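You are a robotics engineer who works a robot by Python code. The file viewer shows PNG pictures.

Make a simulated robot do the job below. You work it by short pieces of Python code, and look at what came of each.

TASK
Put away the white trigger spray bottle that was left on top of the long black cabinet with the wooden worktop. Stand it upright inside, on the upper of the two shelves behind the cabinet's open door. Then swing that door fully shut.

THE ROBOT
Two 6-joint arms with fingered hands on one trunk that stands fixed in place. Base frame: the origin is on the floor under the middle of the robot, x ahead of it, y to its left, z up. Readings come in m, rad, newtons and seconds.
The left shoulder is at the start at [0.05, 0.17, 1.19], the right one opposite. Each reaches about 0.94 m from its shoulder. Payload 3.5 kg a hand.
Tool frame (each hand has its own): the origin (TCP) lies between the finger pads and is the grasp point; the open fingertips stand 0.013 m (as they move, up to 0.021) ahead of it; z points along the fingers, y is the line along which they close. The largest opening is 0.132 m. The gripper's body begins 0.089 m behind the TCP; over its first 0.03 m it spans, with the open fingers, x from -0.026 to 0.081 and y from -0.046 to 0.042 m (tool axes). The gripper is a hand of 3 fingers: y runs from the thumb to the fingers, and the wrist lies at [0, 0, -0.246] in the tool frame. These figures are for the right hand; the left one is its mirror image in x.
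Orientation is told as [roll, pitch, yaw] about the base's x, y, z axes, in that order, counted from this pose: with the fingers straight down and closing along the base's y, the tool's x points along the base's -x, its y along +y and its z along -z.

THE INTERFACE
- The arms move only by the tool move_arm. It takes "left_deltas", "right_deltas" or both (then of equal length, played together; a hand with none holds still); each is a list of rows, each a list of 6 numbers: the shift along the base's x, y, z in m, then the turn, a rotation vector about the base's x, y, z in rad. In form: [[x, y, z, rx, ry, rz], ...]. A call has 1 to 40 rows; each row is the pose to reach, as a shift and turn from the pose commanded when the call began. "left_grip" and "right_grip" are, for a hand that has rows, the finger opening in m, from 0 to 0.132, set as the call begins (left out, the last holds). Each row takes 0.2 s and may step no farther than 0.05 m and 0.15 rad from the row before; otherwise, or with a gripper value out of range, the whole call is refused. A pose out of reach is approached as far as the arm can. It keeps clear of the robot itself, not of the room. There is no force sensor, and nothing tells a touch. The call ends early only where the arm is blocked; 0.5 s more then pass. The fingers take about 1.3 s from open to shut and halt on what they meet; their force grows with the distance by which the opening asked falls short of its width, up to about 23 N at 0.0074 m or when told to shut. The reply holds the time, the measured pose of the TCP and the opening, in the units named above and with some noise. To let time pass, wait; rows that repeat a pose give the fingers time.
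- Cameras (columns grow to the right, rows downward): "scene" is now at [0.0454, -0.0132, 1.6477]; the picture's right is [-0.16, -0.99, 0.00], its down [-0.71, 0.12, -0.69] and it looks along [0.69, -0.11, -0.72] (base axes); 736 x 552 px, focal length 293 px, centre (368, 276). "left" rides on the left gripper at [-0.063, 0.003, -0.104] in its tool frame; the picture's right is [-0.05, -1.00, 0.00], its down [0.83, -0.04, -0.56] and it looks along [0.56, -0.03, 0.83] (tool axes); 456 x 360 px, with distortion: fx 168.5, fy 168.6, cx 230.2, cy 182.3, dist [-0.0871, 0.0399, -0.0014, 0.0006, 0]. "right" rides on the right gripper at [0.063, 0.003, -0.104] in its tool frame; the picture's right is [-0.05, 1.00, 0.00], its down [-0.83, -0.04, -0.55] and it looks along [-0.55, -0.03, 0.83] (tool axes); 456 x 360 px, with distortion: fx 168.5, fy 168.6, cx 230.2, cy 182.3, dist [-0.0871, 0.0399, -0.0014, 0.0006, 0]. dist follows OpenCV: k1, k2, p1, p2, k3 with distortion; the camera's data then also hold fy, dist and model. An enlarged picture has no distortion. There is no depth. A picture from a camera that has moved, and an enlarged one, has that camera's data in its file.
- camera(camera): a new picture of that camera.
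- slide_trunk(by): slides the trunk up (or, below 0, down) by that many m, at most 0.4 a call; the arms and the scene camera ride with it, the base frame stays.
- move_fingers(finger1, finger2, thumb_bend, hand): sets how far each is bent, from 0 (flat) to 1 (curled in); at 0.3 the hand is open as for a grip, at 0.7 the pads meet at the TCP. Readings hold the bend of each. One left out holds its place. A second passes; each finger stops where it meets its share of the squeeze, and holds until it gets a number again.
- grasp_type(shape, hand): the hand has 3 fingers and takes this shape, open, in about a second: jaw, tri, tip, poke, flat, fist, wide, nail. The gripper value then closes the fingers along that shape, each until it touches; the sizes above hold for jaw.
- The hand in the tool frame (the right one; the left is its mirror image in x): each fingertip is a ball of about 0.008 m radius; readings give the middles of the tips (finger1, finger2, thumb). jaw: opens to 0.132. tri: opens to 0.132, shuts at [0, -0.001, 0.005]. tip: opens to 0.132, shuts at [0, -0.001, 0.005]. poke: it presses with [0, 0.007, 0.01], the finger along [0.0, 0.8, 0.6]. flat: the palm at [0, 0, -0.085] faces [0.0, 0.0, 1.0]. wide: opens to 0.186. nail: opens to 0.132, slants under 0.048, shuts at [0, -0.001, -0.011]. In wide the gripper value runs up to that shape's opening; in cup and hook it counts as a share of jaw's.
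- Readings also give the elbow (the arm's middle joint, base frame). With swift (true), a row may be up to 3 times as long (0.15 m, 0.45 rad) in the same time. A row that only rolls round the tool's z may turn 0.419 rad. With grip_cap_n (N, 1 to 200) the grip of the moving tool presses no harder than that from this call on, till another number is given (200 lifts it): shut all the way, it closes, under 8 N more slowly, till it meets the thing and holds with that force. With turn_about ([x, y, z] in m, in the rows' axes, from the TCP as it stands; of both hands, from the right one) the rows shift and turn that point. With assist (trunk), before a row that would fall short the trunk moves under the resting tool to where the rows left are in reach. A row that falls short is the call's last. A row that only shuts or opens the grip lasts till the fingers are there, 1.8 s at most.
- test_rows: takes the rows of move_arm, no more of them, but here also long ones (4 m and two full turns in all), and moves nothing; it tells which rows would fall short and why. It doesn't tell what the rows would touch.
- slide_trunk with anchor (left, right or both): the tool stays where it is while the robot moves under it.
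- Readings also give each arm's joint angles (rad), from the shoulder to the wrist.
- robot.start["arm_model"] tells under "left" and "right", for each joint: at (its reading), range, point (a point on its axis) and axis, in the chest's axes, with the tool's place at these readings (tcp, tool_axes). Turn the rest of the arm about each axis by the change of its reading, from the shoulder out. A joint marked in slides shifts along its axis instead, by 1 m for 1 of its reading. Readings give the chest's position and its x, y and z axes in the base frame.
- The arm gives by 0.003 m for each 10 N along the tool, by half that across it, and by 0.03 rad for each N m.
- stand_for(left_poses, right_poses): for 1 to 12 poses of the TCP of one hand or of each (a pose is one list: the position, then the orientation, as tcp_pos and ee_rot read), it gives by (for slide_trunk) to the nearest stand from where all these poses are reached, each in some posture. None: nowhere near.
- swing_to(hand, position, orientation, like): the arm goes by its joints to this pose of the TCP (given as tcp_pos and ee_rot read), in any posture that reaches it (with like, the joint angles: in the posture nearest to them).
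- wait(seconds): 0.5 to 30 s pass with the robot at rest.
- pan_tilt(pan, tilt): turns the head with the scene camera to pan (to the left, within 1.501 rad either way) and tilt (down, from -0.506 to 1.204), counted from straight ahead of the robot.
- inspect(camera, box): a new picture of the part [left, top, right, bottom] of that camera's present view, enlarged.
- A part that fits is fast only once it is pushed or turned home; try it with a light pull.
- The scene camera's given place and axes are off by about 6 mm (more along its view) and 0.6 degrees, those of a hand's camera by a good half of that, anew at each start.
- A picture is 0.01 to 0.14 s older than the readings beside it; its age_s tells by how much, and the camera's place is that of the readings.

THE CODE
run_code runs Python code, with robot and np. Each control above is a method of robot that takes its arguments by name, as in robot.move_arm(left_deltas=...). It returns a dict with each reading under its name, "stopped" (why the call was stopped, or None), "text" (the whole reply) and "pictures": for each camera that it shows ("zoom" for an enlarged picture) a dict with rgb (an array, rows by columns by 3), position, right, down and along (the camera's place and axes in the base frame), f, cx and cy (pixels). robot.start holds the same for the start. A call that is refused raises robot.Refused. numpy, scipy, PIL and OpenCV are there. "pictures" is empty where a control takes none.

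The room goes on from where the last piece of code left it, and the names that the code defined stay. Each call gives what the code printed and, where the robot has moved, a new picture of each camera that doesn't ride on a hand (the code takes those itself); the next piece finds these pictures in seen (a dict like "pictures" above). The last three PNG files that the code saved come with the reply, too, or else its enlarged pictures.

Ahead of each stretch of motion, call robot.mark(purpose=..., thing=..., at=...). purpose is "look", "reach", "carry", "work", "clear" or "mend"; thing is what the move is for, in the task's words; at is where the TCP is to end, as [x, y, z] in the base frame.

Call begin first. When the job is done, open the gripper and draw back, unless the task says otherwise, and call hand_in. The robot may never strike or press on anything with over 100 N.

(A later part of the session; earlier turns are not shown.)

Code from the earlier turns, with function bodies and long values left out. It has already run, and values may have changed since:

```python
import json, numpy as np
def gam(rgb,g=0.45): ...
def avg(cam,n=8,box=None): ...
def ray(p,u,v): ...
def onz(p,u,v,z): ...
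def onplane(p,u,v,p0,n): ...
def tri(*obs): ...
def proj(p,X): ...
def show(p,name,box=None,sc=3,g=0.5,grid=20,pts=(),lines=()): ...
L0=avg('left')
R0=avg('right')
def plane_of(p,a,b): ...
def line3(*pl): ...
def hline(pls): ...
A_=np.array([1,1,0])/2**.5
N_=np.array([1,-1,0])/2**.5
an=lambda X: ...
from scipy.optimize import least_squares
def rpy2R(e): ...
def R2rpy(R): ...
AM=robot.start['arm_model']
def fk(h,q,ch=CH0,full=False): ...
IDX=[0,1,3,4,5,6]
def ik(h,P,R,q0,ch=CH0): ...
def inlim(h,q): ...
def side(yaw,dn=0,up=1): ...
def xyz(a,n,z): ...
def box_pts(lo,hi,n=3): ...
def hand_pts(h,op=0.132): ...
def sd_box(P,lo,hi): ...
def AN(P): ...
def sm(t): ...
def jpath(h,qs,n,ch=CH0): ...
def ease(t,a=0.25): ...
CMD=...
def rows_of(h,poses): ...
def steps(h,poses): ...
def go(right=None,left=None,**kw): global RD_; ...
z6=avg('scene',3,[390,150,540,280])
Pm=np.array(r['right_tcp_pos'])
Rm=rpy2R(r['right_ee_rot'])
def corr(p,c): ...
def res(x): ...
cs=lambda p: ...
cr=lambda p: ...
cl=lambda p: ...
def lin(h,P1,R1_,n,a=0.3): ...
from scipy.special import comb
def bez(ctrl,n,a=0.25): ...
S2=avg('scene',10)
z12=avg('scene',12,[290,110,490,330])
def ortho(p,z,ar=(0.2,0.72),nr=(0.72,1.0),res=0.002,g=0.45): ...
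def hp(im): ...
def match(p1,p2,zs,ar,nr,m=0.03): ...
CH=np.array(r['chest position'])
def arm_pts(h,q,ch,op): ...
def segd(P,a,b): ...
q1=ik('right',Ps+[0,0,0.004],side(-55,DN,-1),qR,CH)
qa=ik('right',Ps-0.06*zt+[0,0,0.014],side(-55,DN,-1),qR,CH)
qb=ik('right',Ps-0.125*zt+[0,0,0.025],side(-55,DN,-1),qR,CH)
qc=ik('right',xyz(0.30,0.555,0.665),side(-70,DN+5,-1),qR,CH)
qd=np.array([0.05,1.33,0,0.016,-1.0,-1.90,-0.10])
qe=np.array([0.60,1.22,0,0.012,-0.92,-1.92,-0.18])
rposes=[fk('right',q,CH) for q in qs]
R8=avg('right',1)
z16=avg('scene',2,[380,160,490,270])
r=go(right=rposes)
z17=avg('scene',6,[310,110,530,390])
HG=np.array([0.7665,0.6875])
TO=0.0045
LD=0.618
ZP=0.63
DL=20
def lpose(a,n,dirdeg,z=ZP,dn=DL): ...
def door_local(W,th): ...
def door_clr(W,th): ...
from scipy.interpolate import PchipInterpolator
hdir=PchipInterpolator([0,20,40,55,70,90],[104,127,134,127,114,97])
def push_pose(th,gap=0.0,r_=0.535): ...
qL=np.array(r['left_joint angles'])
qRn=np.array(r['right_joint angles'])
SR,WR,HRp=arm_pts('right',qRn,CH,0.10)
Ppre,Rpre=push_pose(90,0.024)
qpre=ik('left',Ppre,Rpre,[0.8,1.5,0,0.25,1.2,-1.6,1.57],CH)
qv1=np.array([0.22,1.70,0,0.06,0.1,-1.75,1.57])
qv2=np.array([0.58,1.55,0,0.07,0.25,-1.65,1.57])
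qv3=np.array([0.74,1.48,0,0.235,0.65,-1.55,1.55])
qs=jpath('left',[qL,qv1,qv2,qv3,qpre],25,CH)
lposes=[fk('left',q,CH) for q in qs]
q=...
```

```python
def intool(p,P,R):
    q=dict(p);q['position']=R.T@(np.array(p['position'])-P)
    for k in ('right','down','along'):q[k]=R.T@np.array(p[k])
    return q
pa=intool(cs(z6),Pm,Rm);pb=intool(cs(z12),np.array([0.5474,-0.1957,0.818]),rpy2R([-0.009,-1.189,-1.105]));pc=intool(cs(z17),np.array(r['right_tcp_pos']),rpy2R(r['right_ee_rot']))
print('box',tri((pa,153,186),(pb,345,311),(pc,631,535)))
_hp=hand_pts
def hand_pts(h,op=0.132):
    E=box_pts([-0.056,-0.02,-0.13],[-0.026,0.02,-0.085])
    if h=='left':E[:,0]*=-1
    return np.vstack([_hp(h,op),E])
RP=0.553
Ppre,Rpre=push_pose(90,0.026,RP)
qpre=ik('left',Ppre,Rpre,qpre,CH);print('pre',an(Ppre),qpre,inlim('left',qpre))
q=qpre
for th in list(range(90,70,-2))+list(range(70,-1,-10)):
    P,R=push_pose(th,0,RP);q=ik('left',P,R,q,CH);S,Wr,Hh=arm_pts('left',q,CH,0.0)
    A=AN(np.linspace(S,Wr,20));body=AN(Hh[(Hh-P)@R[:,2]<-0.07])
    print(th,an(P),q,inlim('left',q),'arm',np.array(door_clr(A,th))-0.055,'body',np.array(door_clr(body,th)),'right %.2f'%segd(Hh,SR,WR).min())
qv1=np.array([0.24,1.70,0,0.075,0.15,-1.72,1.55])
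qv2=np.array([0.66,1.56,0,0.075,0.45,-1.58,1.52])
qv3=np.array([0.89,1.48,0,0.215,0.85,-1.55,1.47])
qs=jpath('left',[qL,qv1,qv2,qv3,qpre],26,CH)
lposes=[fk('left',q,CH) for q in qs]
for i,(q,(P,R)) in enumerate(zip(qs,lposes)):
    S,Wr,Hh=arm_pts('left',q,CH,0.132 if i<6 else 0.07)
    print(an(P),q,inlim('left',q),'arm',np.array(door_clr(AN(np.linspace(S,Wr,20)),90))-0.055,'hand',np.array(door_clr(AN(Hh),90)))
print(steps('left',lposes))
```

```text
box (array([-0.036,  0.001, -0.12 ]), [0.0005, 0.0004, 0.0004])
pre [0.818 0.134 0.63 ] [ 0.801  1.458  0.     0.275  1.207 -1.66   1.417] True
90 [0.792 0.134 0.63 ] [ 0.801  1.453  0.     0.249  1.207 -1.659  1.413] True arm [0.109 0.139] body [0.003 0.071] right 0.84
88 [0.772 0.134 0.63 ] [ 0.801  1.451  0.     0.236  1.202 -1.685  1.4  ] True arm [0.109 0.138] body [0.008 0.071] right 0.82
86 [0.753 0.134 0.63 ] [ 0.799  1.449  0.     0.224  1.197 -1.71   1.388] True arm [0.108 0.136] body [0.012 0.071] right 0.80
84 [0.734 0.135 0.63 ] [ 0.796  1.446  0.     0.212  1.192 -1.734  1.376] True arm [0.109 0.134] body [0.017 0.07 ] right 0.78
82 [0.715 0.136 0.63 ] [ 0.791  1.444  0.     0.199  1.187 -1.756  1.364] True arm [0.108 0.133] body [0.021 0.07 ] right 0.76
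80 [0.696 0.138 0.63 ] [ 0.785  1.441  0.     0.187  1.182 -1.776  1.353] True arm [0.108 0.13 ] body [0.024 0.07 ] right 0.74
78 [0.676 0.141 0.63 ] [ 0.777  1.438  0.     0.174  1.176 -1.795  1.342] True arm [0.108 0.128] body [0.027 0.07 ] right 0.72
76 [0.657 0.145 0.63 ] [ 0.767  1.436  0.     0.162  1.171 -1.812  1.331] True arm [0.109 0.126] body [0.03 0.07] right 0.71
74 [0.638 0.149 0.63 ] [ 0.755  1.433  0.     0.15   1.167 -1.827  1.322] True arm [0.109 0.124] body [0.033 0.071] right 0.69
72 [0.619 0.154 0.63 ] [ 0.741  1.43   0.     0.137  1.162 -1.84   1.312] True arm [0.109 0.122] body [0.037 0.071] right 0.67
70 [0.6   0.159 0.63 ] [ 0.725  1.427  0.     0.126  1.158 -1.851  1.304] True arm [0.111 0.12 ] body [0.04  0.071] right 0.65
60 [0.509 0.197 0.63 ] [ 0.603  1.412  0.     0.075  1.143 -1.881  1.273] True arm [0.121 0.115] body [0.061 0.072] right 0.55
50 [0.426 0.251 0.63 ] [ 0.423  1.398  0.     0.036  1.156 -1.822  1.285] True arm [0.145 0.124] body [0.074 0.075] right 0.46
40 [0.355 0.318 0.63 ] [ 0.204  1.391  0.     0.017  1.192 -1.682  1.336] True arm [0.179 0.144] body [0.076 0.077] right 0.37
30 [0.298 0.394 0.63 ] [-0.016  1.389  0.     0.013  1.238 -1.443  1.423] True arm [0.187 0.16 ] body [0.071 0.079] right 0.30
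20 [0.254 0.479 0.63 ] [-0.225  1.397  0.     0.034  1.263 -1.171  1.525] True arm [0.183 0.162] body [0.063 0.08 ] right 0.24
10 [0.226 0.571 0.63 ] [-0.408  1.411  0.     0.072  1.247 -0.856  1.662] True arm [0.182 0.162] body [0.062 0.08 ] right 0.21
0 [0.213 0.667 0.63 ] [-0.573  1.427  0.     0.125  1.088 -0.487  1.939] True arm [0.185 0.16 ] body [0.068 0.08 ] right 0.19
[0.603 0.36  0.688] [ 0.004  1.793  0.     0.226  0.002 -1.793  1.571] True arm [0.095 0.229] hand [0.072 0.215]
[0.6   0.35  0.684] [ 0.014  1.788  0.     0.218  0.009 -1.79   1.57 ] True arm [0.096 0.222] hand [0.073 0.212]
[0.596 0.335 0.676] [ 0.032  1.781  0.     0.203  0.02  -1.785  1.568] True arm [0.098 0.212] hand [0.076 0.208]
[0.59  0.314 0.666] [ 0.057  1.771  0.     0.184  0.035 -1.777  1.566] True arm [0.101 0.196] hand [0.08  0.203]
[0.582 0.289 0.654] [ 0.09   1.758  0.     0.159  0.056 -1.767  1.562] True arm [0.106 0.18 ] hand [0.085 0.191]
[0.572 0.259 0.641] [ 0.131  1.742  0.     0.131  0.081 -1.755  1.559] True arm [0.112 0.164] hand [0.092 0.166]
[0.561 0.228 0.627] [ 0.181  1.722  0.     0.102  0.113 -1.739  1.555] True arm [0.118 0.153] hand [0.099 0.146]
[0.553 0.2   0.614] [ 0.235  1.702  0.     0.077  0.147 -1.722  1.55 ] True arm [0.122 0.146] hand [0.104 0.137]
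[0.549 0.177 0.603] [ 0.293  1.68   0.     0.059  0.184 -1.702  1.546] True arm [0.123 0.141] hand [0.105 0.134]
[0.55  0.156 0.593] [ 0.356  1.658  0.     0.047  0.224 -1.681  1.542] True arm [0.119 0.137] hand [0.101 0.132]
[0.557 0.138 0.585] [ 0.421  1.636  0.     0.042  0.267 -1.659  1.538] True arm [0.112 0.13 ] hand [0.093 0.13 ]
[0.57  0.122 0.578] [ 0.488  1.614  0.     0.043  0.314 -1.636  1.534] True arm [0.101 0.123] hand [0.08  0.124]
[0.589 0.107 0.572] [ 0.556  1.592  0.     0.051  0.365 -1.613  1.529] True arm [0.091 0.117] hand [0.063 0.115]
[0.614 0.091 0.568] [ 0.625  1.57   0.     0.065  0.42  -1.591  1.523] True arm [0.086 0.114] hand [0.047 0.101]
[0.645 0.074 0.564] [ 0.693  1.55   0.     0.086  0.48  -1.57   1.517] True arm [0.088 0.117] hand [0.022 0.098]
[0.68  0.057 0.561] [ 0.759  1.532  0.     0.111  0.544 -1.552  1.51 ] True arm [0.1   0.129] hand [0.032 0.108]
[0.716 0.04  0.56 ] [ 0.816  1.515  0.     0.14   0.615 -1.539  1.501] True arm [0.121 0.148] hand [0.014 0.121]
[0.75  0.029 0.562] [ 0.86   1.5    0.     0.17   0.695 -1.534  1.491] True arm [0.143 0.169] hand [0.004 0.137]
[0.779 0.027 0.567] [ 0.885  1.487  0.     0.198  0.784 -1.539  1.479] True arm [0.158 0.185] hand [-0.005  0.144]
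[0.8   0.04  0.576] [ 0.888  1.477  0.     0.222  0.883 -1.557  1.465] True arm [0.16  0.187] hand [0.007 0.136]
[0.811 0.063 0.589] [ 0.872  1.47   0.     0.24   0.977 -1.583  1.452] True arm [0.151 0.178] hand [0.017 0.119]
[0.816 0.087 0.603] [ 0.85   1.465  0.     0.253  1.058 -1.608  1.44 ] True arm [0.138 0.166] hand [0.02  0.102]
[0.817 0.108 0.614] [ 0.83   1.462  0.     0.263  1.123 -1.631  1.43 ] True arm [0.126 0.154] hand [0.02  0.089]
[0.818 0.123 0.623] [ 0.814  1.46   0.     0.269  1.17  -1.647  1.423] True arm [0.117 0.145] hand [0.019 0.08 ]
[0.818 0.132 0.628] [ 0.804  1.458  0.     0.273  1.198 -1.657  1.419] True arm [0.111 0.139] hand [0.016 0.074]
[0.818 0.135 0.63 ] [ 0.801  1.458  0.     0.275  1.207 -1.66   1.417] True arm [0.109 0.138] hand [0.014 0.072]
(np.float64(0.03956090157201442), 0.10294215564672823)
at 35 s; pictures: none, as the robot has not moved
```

```python
def hand_pts(h,op=0.132):
    E=box_pts([-0.047,-0.02,-0.137],[-0.026,0.02,-0.103])
    if h=='left':E[:,0]*=-1
    return np.vstack([_hp(h,op),E])
def dense(op):
    w=max(op/2+0.018,0.062)
    P=np.vstack([box_pts([-0.028,-0.046,-0.138],[0.028,0.046,-0.085],4),box_pts([0.026,-0.025,-0.13],[0.085,0.025,-0.089],4),box_pts([-0.04,-0.04,-0.29],[0.04,0.04,-0.138],5),
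       box_pts([-0.047,-0.02,-0.137],[-0.026,0.02,-0.103]),box_pts([-0.023,-w,-0.085],[0.023,w,0.013],6)])
    P[:,0]*=-1;return P
DH=dense(0.0)
tt=np.linspace(0,1,36)
def curve(x,t):
    C=np.zeros((5,7));C[0]=qL;C[4]=qpre;C[1:4][:,IDX]=x.reshape(3,6)
    return sum(comb(4,i)*(t**i*(1-t)**(4-i))[:,None]*C[i] for i in range(5))
rng=np.array(AM['left']['range'])
def cost(x):
    Q=curve(x,tt);o=[];Ps=[]
    for t,q in zip(tt,Q):
        P,R,pts=fk('left',q,CH,True);Ps.append(P)
        c=min(door_clr(AN(DH@R.T+P),90)[0],min(door_clr(AN(np.linspace(pts[1],pts[5],15)),90))-0.055)
        need=0.02+0.028*np.clip((an(Ppre)[1]-0.02-an(P)[1])/0.05+max(0,(0.78-an(P)[0])/0.02),0,1)
        o+=[40*max(0,need-c),40*max(0,q[3]-0.276),40*max(0,0.015-q[3])]
    return np.r_[o,(np.diff(Ps,axis=0)*4).ravel(),(np.diff(Q,axis=0)*[1.5,2,0,3,1.2,1.2,1]).ravel(),(np.diff(Ps,2,axis=0)*25).ravel()]
x0=np.array([[0.2,1.7,0.0,0.1,-1.75,1.55],[0.9,1.55,0.0,0.4,-1.7,1.5],[1.05,1.46,0.25,1.0,-1.6,1.45]]).ravel()
so=least_squares(cost,x0,max_nfev=40);print(so.cost)
t=np.linspace(0,1,300);Q=curve(so.x,t);PP=np.array([fk('left',q,CH)[0] for q in Q])
s=np.r_[0,np.cumsum(np.linalg.norm(np.diff(PP,axis=0),axis=1)+0.1*np.abs(np.diff(Q[:,4])))];s/=s[-1]
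n=24;qs=[curve(so.x,np.array([np.interp(ease((i+1)/n),s,t)]))[0] for i in range(n)]
lposes=[fk('left',q,CH) for q in qs];lposes[-1]=(Ppre,Rpre)
for i,(q,(P,R)) in enumerate(zip(qs,lposes)):
    S,Wr,_=arm_pts('left',q,CH,0.1);Hh=dense(0.132 if i<8 else 0.0)@R.T+P
    print(an(P),q,inlim('left',q),'arm',np.array(door_clr(AN(np.linspace(S,Wr,20)),90))-0.055,'hand',np.array(door_clr(AN(Hh),90)))
print(steps('left',lposes));print(robot.test_rows(left_deltas=rows_of('left',lposes))['text'])
```

```text
0.31648519194557717
[0.603 0.359 0.69 ] [ 0.005  1.794  0.     0.226  0.004 -1.793  1.57 ] True arm [0.095 0.228] hand [0.072 0.2  ]
[0.601 0.349 0.688] [ 0.019  1.796  0.     0.216  0.017 -1.79   1.567] True arm [0.096 0.219] hand [0.073 0.193]
[0.598 0.332 0.686] [ 0.044  1.798  0.     0.201  0.037 -1.785  1.563] True arm [0.096 0.205] hand [0.074 0.181]
[0.596 0.309 0.683] [ 0.083  1.799  0.     0.181  0.065 -1.778  1.557] True arm [0.096 0.182] hand [0.074 0.163]
[0.595 0.278 0.679] [ 0.138  1.8    0.     0.157  0.101 -1.768  1.55 ] True arm [0.094 0.155] hand [0.072 0.138]
[0.595 0.241 0.673] [ 0.213  1.799  0.     0.13   0.145 -1.755  1.542] True arm [0.092 0.128] hand [0.069 0.117]
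[0.598 0.2   0.668] [ 0.303  1.795  0.     0.105  0.194 -1.74   1.536] True arm [0.089 0.109] hand [0.064 0.108]
[0.603 0.16  0.662] [ 0.402  1.788  0.     0.084  0.246 -1.723  1.533] True arm [0.086 0.104] hand [0.058 0.078]
[0.611 0.12  0.657] [ 0.508  1.776  0.     0.068  0.301 -1.705  1.533] True arm [0.084 0.107] hand [0.051 0.07 ]
[0.622 0.082 0.653] [ 0.618  1.761  0.     0.06   0.361 -1.685  1.538] True arm [0.098 0.125] hand [0.048 0.073]
[0.637 0.045 0.65 ] [ 0.726  1.741  0.     0.06   0.427 -1.664  1.547] True arm [0.123 0.152] hand [0.048 0.079]
[0.658 0.013 0.648] [ 0.826  1.717  0.     0.069  0.5   -1.643  1.562] True arm [0.153 0.182] hand [0.074 0.109]
[ 0.684 -0.015  0.646] [ 0.909  1.689  0.     0.088  0.579 -1.624  1.58 ] True arm [0.182 0.21 ] hand [0.05  0.117]
[ 0.716 -0.034  0.645] [ 0.969  1.657  0.     0.116  0.665 -1.608  1.599] True arm [0.207 0.234] hand [0.052 0.121]
[ 0.752 -0.042  0.643] [ 1.001  1.623  0.     0.151  0.758 -1.595  1.615] True arm [0.224 0.25 ] hand [0.055 0.124]
[ 0.787 -0.035  0.641] [ 1.003  1.588  0.     0.188  0.852 -1.59   1.622] True arm [0.225 0.251] hand [0.051 0.116]
[ 0.817 -0.012  0.638] [ 0.981  1.556  0.     0.222  0.942 -1.592  1.615] True arm [0.213 0.238] hand [0.047 0.104]
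[0.835 0.02  0.635] [ 0.942  1.526  0.     0.248  1.022 -1.601  1.591] True arm [0.191 0.217] hand [0.05  0.089]
[0.841 0.055 0.632] [ 0.9    1.503  0.     0.265  1.086 -1.614  1.555] True arm [0.167 0.193] hand [0.047 0.076]
[0.839 0.085 0.631] [ 0.864  1.485  0.     0.273  1.134 -1.628  1.514] True arm [0.146 0.172] hand [0.041 0.067]
[0.832 0.108 0.63 ] [ 0.836  1.473  0.     0.276  1.168 -1.641  1.476] True arm [0.129 0.157] hand [0.036 0.061]
[0.825 0.123 0.63 ] [ 0.816  1.464  0.     0.276  1.19  -1.651  1.444] True arm [0.118 0.146] hand [0.029 0.058]
[0.819 0.132 0.63 ] [ 0.804  1.459  0.     0.275  1.203 -1.658  1.424] True arm [0.111 0.14 ] hand [0.022 0.056]
[0.818 0.134 0.63 ] [ 0.801  1.458  0.     0.275  1.207 -1.66   1.417] True arm [0.109 0.138] hand [0.02  0.056]
(np.float64(0.04121305185483302), 0.13318240764234712)
every row is in reach
left fingertips at the last pose, as now bent (base frame): [[0.667, 0.506, 0.559], [0.649, 0.491, 0.559], [0.689, 0.459, 0.699]]
at 35 s; pictures: scene
```

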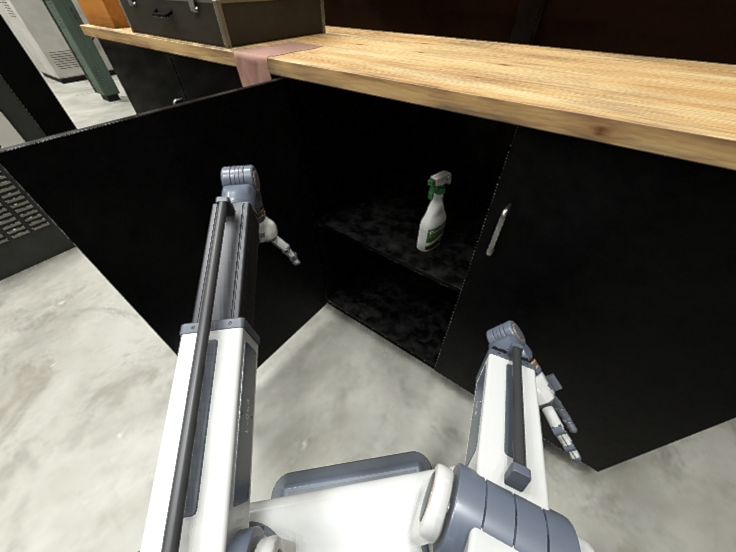

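```python
robot.mark(purpose='reach',thing="cabinet's open door",at=[float(v) for v in Ppre])
r=go(left=lposes,left_grip=0.0)
print(r['left_fingertips'])
L6=avg('left',4)
show(L6,'L6.png',sc=3,g=0.6,lines=[(xyz(0.771,0.069,0.06),xyz(0.771,0.069,1.057)),(xyz(0.771,0.069,0.06),xyz(0.771,0.685,0.06)),(xyz(0.771,0.069,1.057),xyz(0.771,0.685,1.057)),(xyz(0.805,0.11,0.78),xyz(0.805,0.11,0.9))])
```

```text
left at [0.6704, 0.4831, 0.6306] err [-2.8  0.1  0.6] rot err [0.002 0.004 0.005] open 0.0 q [0.803, 1.461, 0.0, 0.271, 1.204, -1.66, 1.422]
stopped None t 40.4 chest [0.0008, -0.0003, 0.7929]
[[-0.0117, 0.0017, 0.0039], [0.0114, 0.0008, 0.0038], [0.0, -0.0029, 0.0015]]
at 42 s; pictures: scene, L6.png
```

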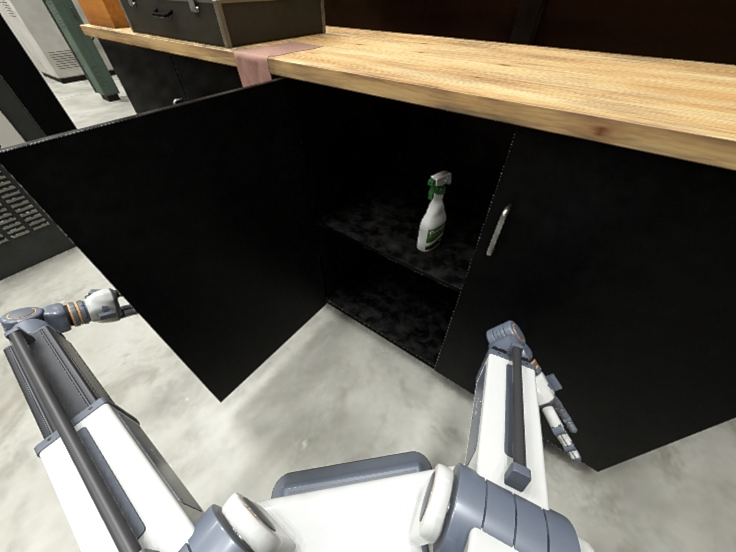

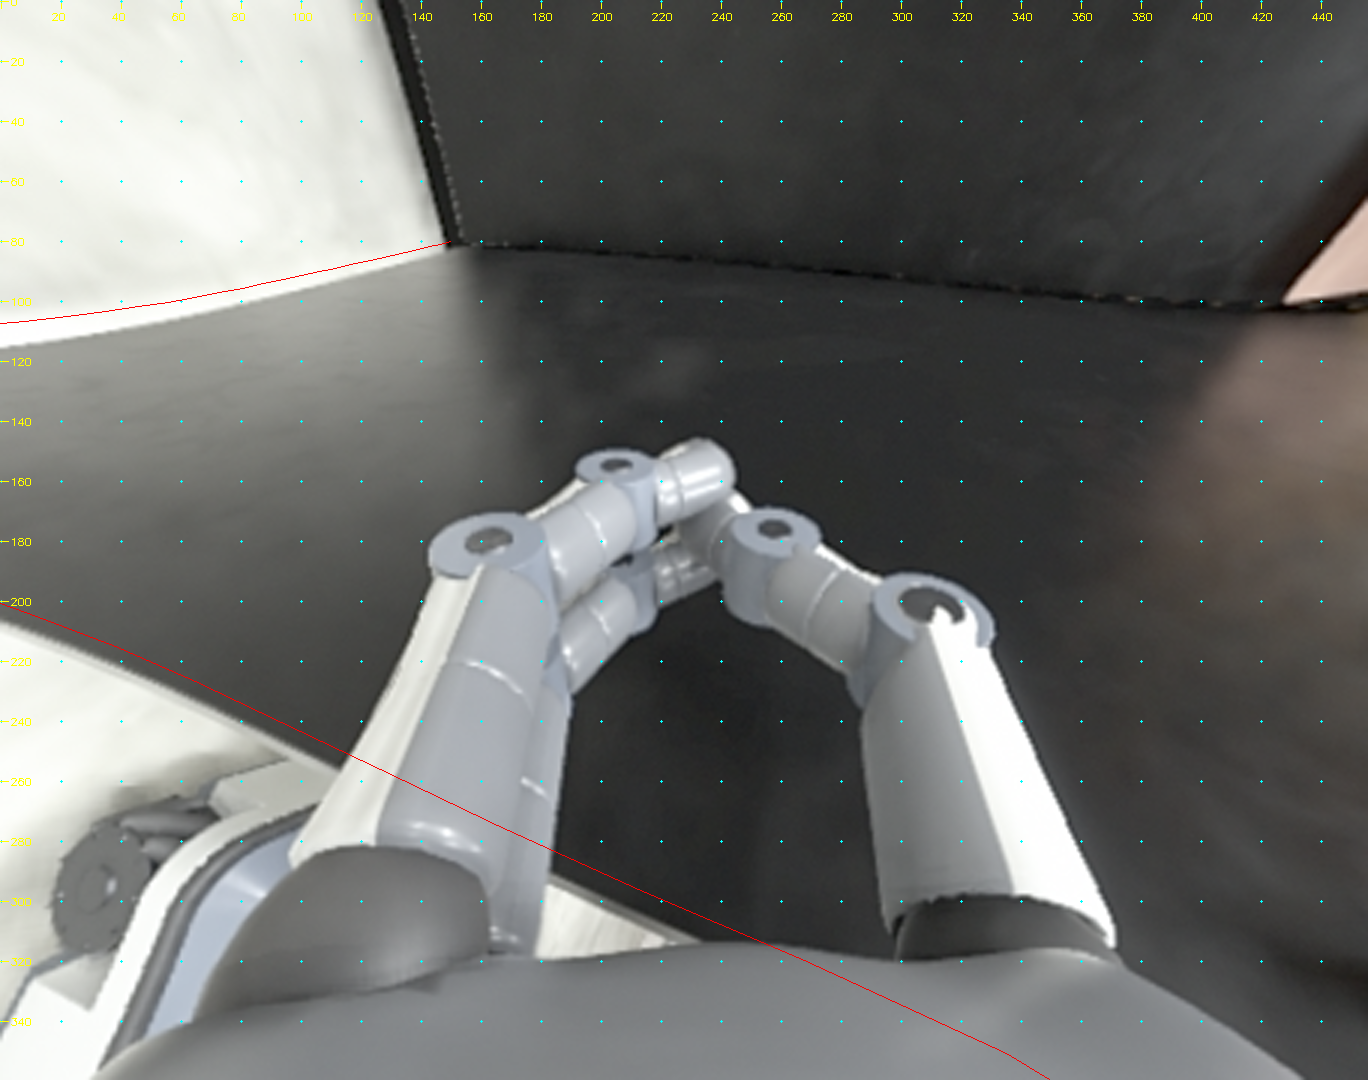

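```python
S3=avg('scene',4)
for p in (L6,cl(L6)):
    print('bottom',[an(onz(p,u,v,0.065)) for u,v in [(2,115),(60,104),(100,94),(148,82)]])
    print('edge',[an(onplane(p,u,v,xyz(0.771,0,0),A_)) for u,v in [(2,207),(60,233),(110,256),(200,298),(230,312)]])
    print('hinge line',[an(onplane(p,u,v,xyz(0,0.683,0),N_)) for u,v in [(160,81),(300,92),(420,102)]])
print(an(tri((cs(S3),221,402),(cl(L0),179.5,101),(cr(R0),318,64))[0]))
print([an(onz(cs(S3),u,v,0.07)) for u,v in [(221,402),(327,304),(436,369),(598,470)]])
print('top edge now/before',[ (u,np.argmax(S3['rgb'][100:170,u].sum(1)<60)+100,np.argmax(S2['rgb'][100:170,u].sum(1)<60)+100) for u in (90,110,130)])
# neighbouring closed doors: face position
print('left neighbour bottom',[an(onz(cl(L6),u,v,0.065)) for u,v in [(149,80),(127,2)]])
from scipy.interpolate import interp1d
TH1=3.0
ths=np.linspace(93,TH1,400)
def pp(th):
    if th>=90: return push_pose(90,0.026*(th-90)/3,RP)
    return push_pose(th,0,RP)
n=40
# slow start until the touch, even middle, slow end
pposes=[pp(93+(TH1-93)*ease((i+1)/n,0.22)) for i in range(n)]
print([round(93+(TH1-93)*ease((i+1)/n,0.22),1) for i in range(n)])
print(steps('left',pposes));print(robot.test_rows(left_deltas=rows_of('left',pposes))['text'])
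```

```text
bottom [array([0.759, 0.22 , 0.065]), array([0.762, 0.326, 0.065]), array([0.765, 0.444, 0.065]), array([0.767, 0.667, 0.065])]
edge [array([0.771, 0.065, 0.434]), array([0.771, 0.064, 0.51 ]), array([0.771, 0.064, 0.564]), array([0.771, 0.065, 0.638]), array([0.771, 0.065, 0.658])]
hinge line [array([0.771, 0.683, 0.116]), array([0.773, 0.683, 0.672]), array([0.775, 0.683, 0.989])]
bottom [array([0.757, 0.218, 0.065]), array([0.761, 0.324, 0.065]), array([0.764, 0.442, 0.065]), array([0.765, 0.664, 0.065])]
edge [array([0.771, 0.064, 0.436]), array([0.771, 0.063, 0.511]), array([0.771, 0.064, 0.565]), array([0.771, 0.065, 0.638]), array([0.771, 0.065, 0.657])]
hinge line [array([0.769, 0.683, 0.113]), array([0.773, 0.683, 0.67 ]), array([0.775, 0.683, 0.988])]
[0.747 0.074 0.094]
[array([0.764, 0.072, 0.07 ]), array([0.757, 0.692, 0.07 ]), array([0.141, 0.701, 0.07 ]), array([-0.477,  0.694,  0.07 ])]
top edge now/before [(90, np.int64(130), np.int64(130)), (110, np.int64(100), np.int64(100)), (130, np.int64(119), np.int64(119))]
left neighbour bottom [array([0.771, 0.673, 0.065]), array([0.99 , 0.667, 0.065])]
[92.8, 92.3, 91.5, 90.4, 88.9, 87.1, 85.0, 82.5, 79.7, 76.8, 74.0, 71.1, 68.2, 65.3, 62.4, 59.5, 56.7, 53.8, 50.9, 48.0, 45.1, 42.2, 39.3, 36.5, 33.6, 30.7, 27.8, 24.9, 22.0, 19.2, 16.3, 13.5, 11.0, 8.9, 7.1, 5.6, 4.5, 3.7, 3.2, 3.0]
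(np.float64(0.0287505804902599), 0.047701247941228146)
every row is in reach
left fingertips at the last pose, as now bent (base frame): [[0.613, -0.297, 0.628], [0.592, -0.308, 0.628], [0.602, -0.302, 0.632]]
at 46 s; pictures: scene
```

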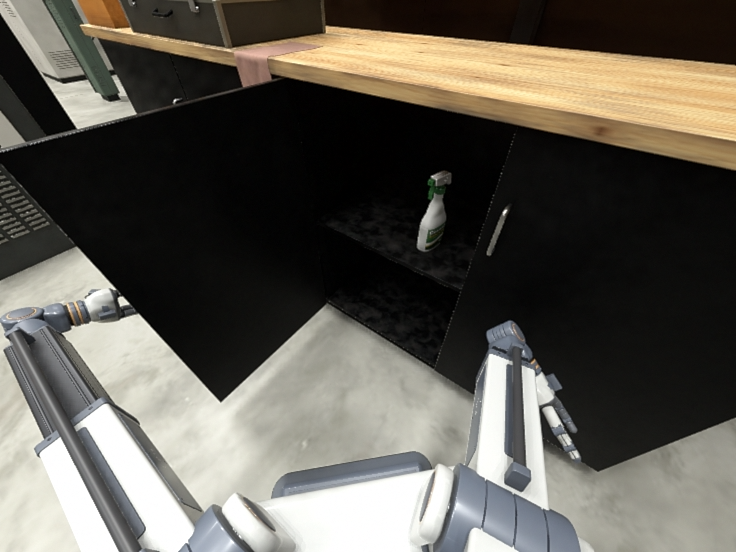

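```python
robot.mark(purpose='work',thing="cabinet's open door",at=[float(v) for v in push_pose(0,0,RP)[0]])
r=go(left=pposes)
print(r['left_fingertips'])
L7=avg('left',3);z18=avg('scene',3,[330,90,570,400])
show(L7,'L7.png',sc=3,g=0.6);show(z18,'z18.png',sc=2,g=0.5,grid=40)
```

```text
left at [0.6021, -0.3005, 0.6314] err [-1.3 -1.6  1.4] rot err [0.002 0.002 0.002] open 0.0 q [-0.532, 1.422, 0.0, 0.105, 1.161, -0.592, 1.834]
stopped None t 55.2 chest [0.0012, -0.0007, 0.7921]
[[-0.0117, 0.0017, 0.0039], [0.0114, 0.0008, 0.0038], [0.0, -0.0029, 0.0015]]
at 58 s; pictures: scene, L7.png, z18.png
```

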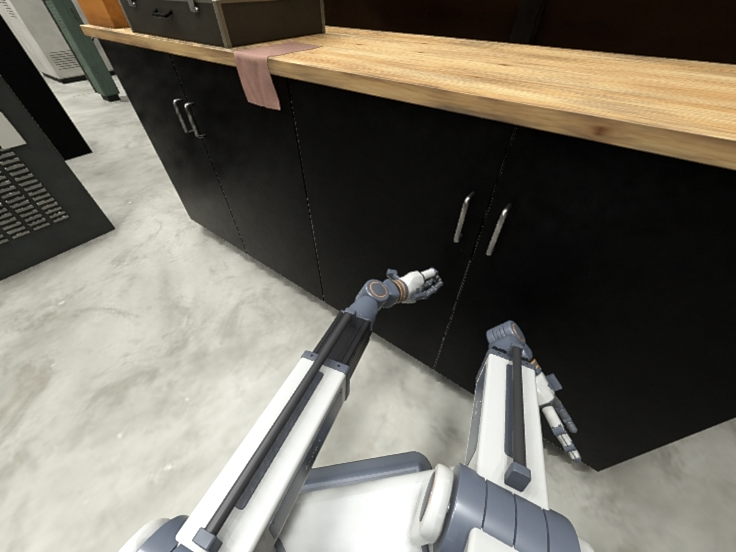

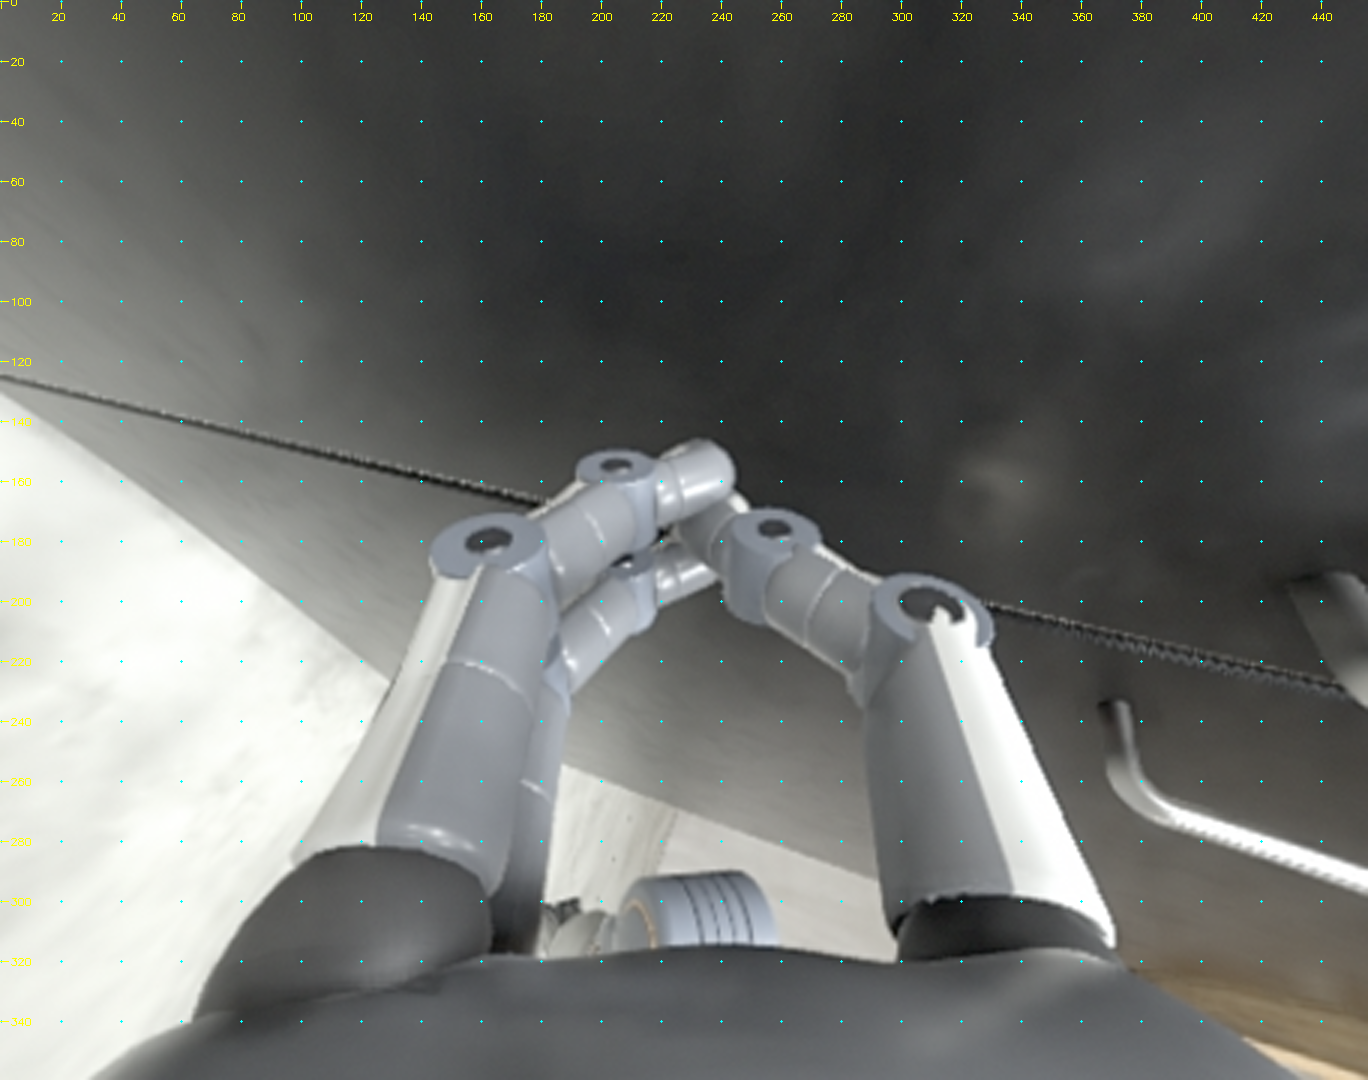

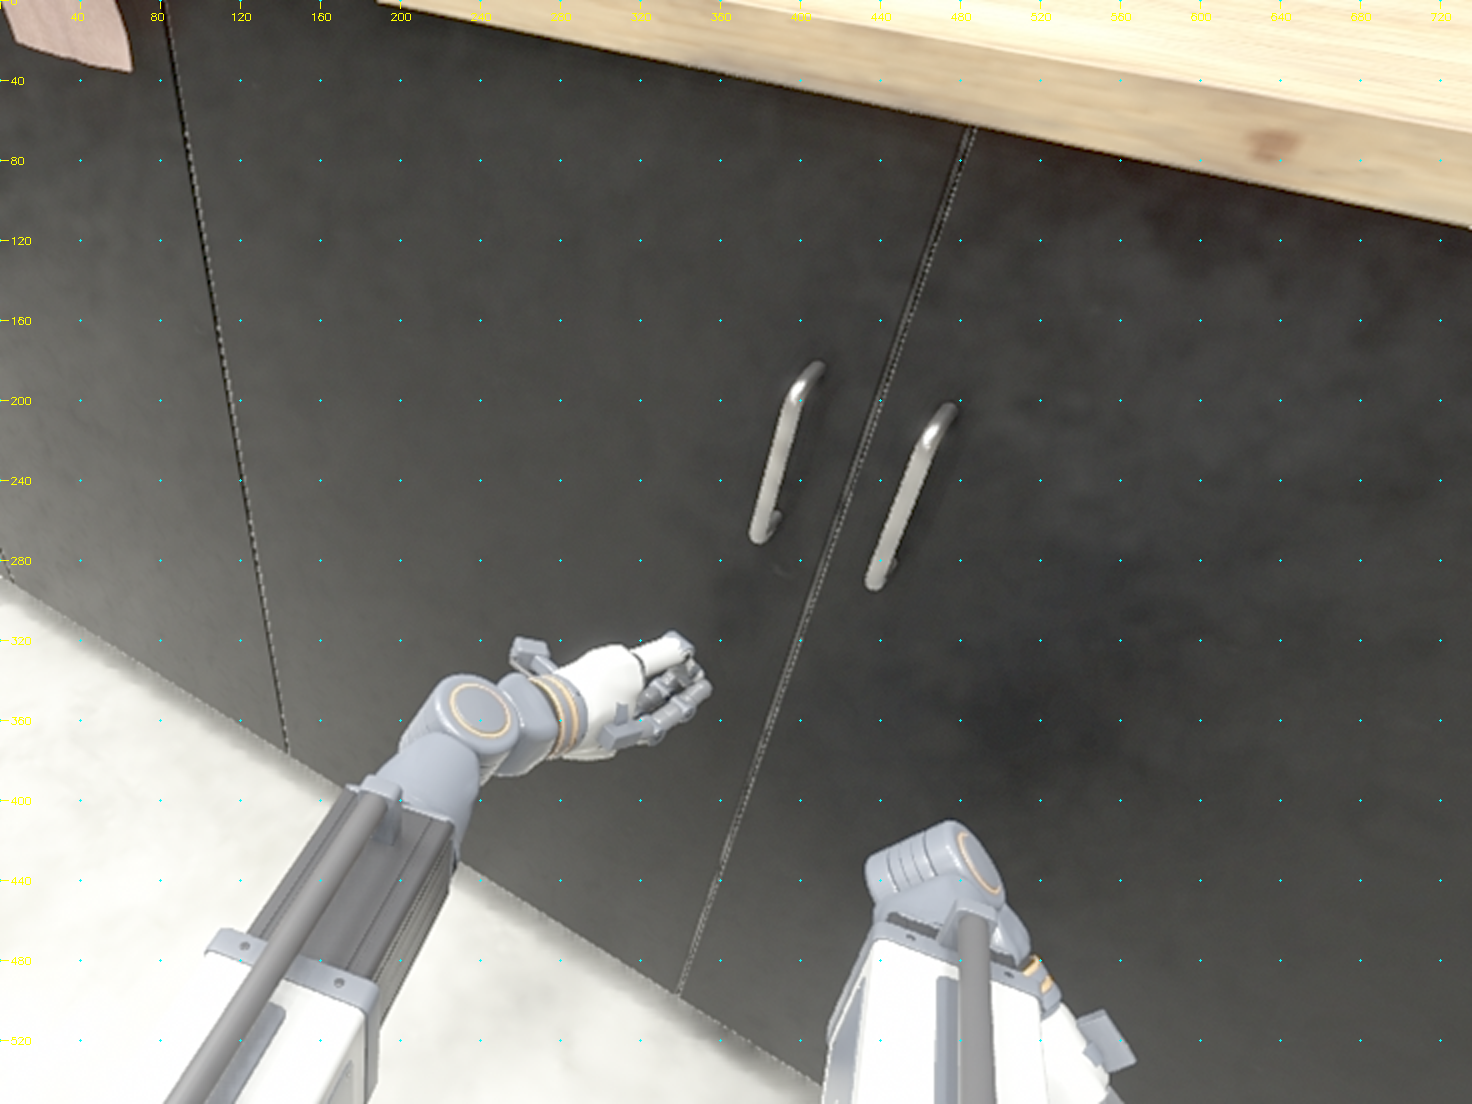

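```python
za=avg('scene',3,[440,180,530,265]);zb=avg('scene',3,[400,340,472,394])
show(za,'za.png',sc=2,g=0.6,grid=40);show(zb,'zb.png',sc=2,g=0.5,grid=40)
for nm,a,b,z in (('top root',(409,184),(475,205),0.903),('bottom bend',(379.5,267),(437.5,290),0.782)):
    print(nm,an(onz(cs(z18),*a,z)),an(onz(cs(z18),*b,z)))
print('bottom edge',[an(onz(cs(z18),u,v,0.075)) for u,v in [(10,292),(140,375),(150,381),(240,436),(335,495),(345,501),(408,542)]])
print('right handle foot',tri((cs(z18),446,281),(cl(L7),371,234)),'fingertip n',an(np.array(r['left_tcp_pos']))[1]+0.015)
```

```text
top root [0.19  0.675 0.903] [0.106 0.675 0.903]
bottom bend [0.192 0.651 0.782] [0.107 0.652 0.782]
bottom edge [array([1.393, 0.702, 0.075]), array([0.79 , 0.691, 0.075]), array([0.752, 0.691, 0.075]), array([0.438, 0.692, 0.075]), array([0.158, 0.69 , 0.075]), array([0.132, 0.69 , 0.075]), array([-0.028,  0.685,  0.075])]
right handle foot (array([ 0.556, -0.406,  0.782]), [0.0028, 0.0028]) fingertip n 0.6532345806989777
at 62 s; pictures: za.png, zb.png
```

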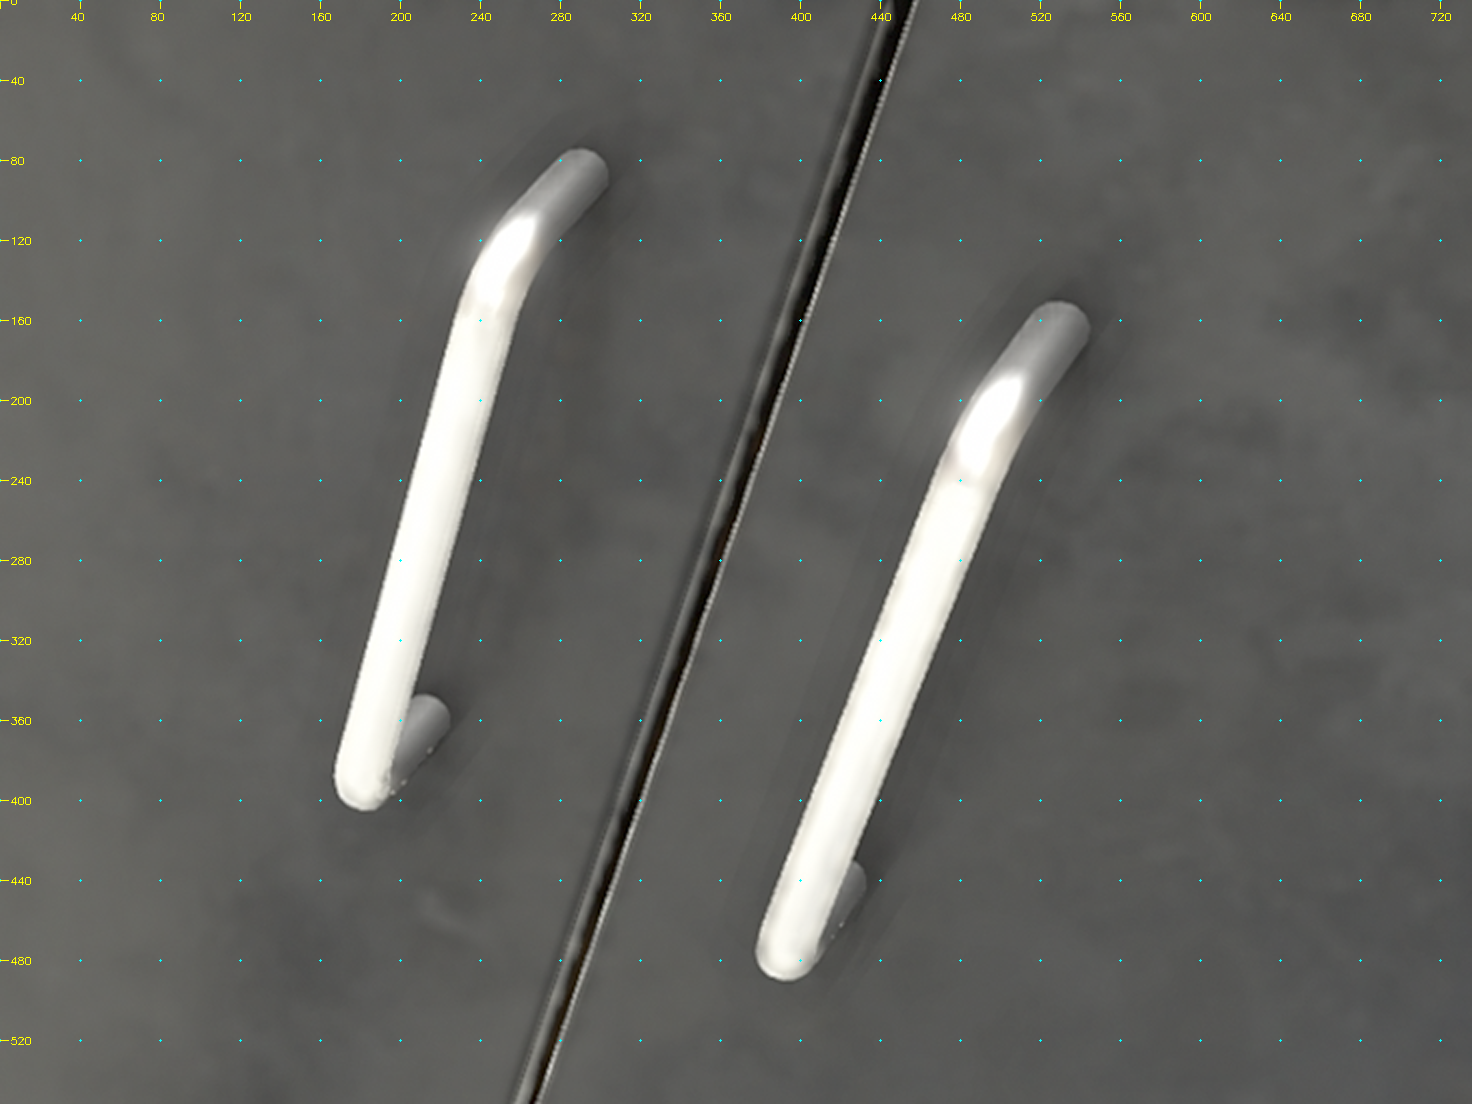

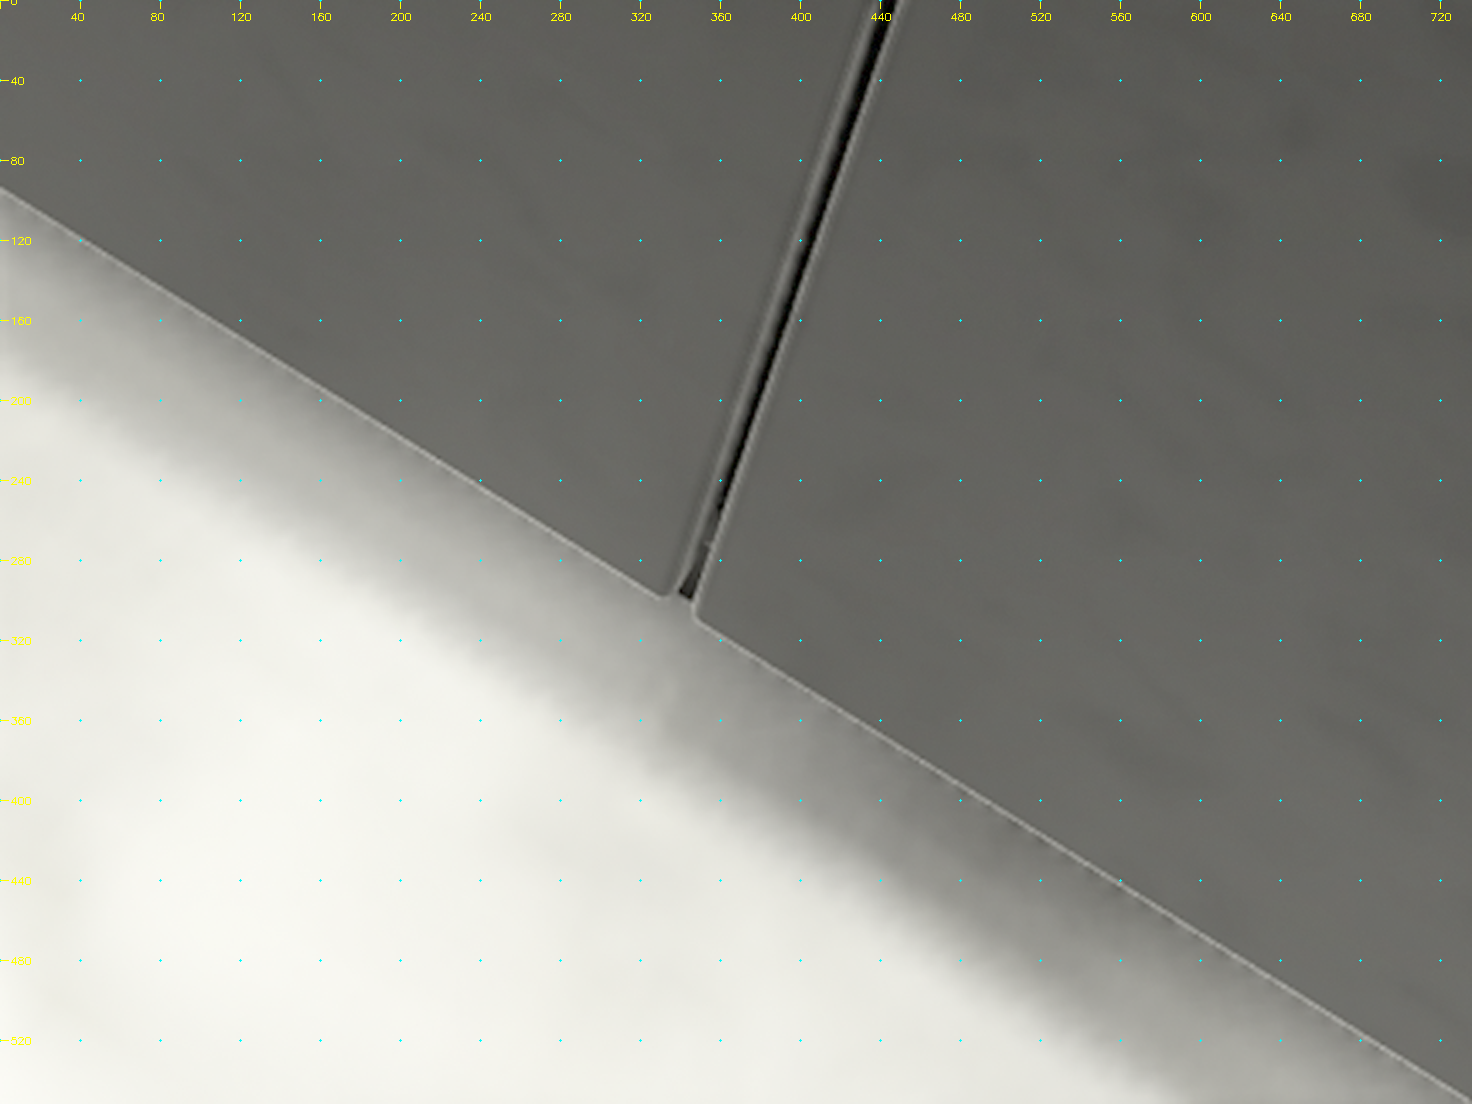

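```python
Pe,Re=lpose(0.255,0.525,120,0.635)
print(ik('left',Pe,Re,r['left_joint angles'],CH))
robot.mark(purpose='clear',thing="cabinet's door",at=[float(v) for v in Pe])
r=go(left=lin('left',Pe,Re,8),left_grip=0.10)
zb2=avg('scene',2,[400,340,472,394]);show(zb2,'zb2.png',sc=1,g=0.5,grid=40)
```

```text
[-0.301  1.413  0.     0.048  1.255 -0.99   1.611]
left at [0.5486, -0.1923, 0.6353] err [-2.9 -1.4  0.3] rot err [ 0.003 -0.002  0.002] open 0.0991 q [-0.307, 1.417, 0.0, 0.045, 1.251, -0.984, 1.614]
stopped None t 64.5 chest [0.0012, -0.0006, 0.7921]
at 64 s; pictures: scene, zb2.png
```

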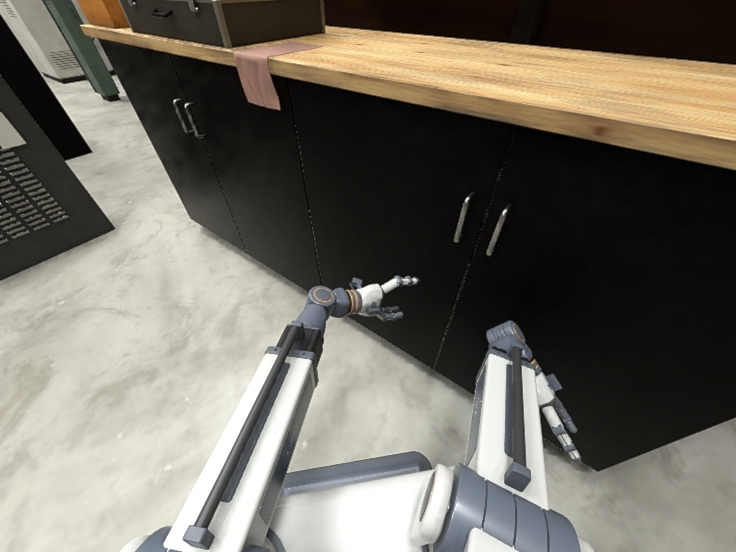

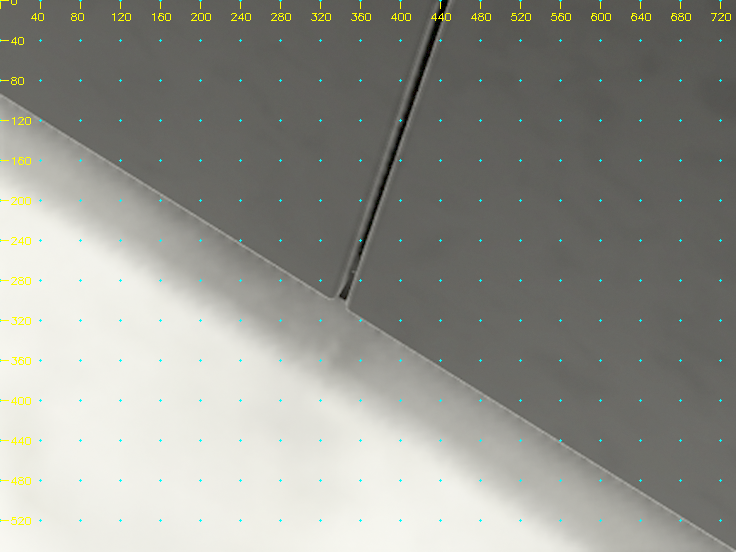

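Request:
hand_in()

```text
Handed in.
```

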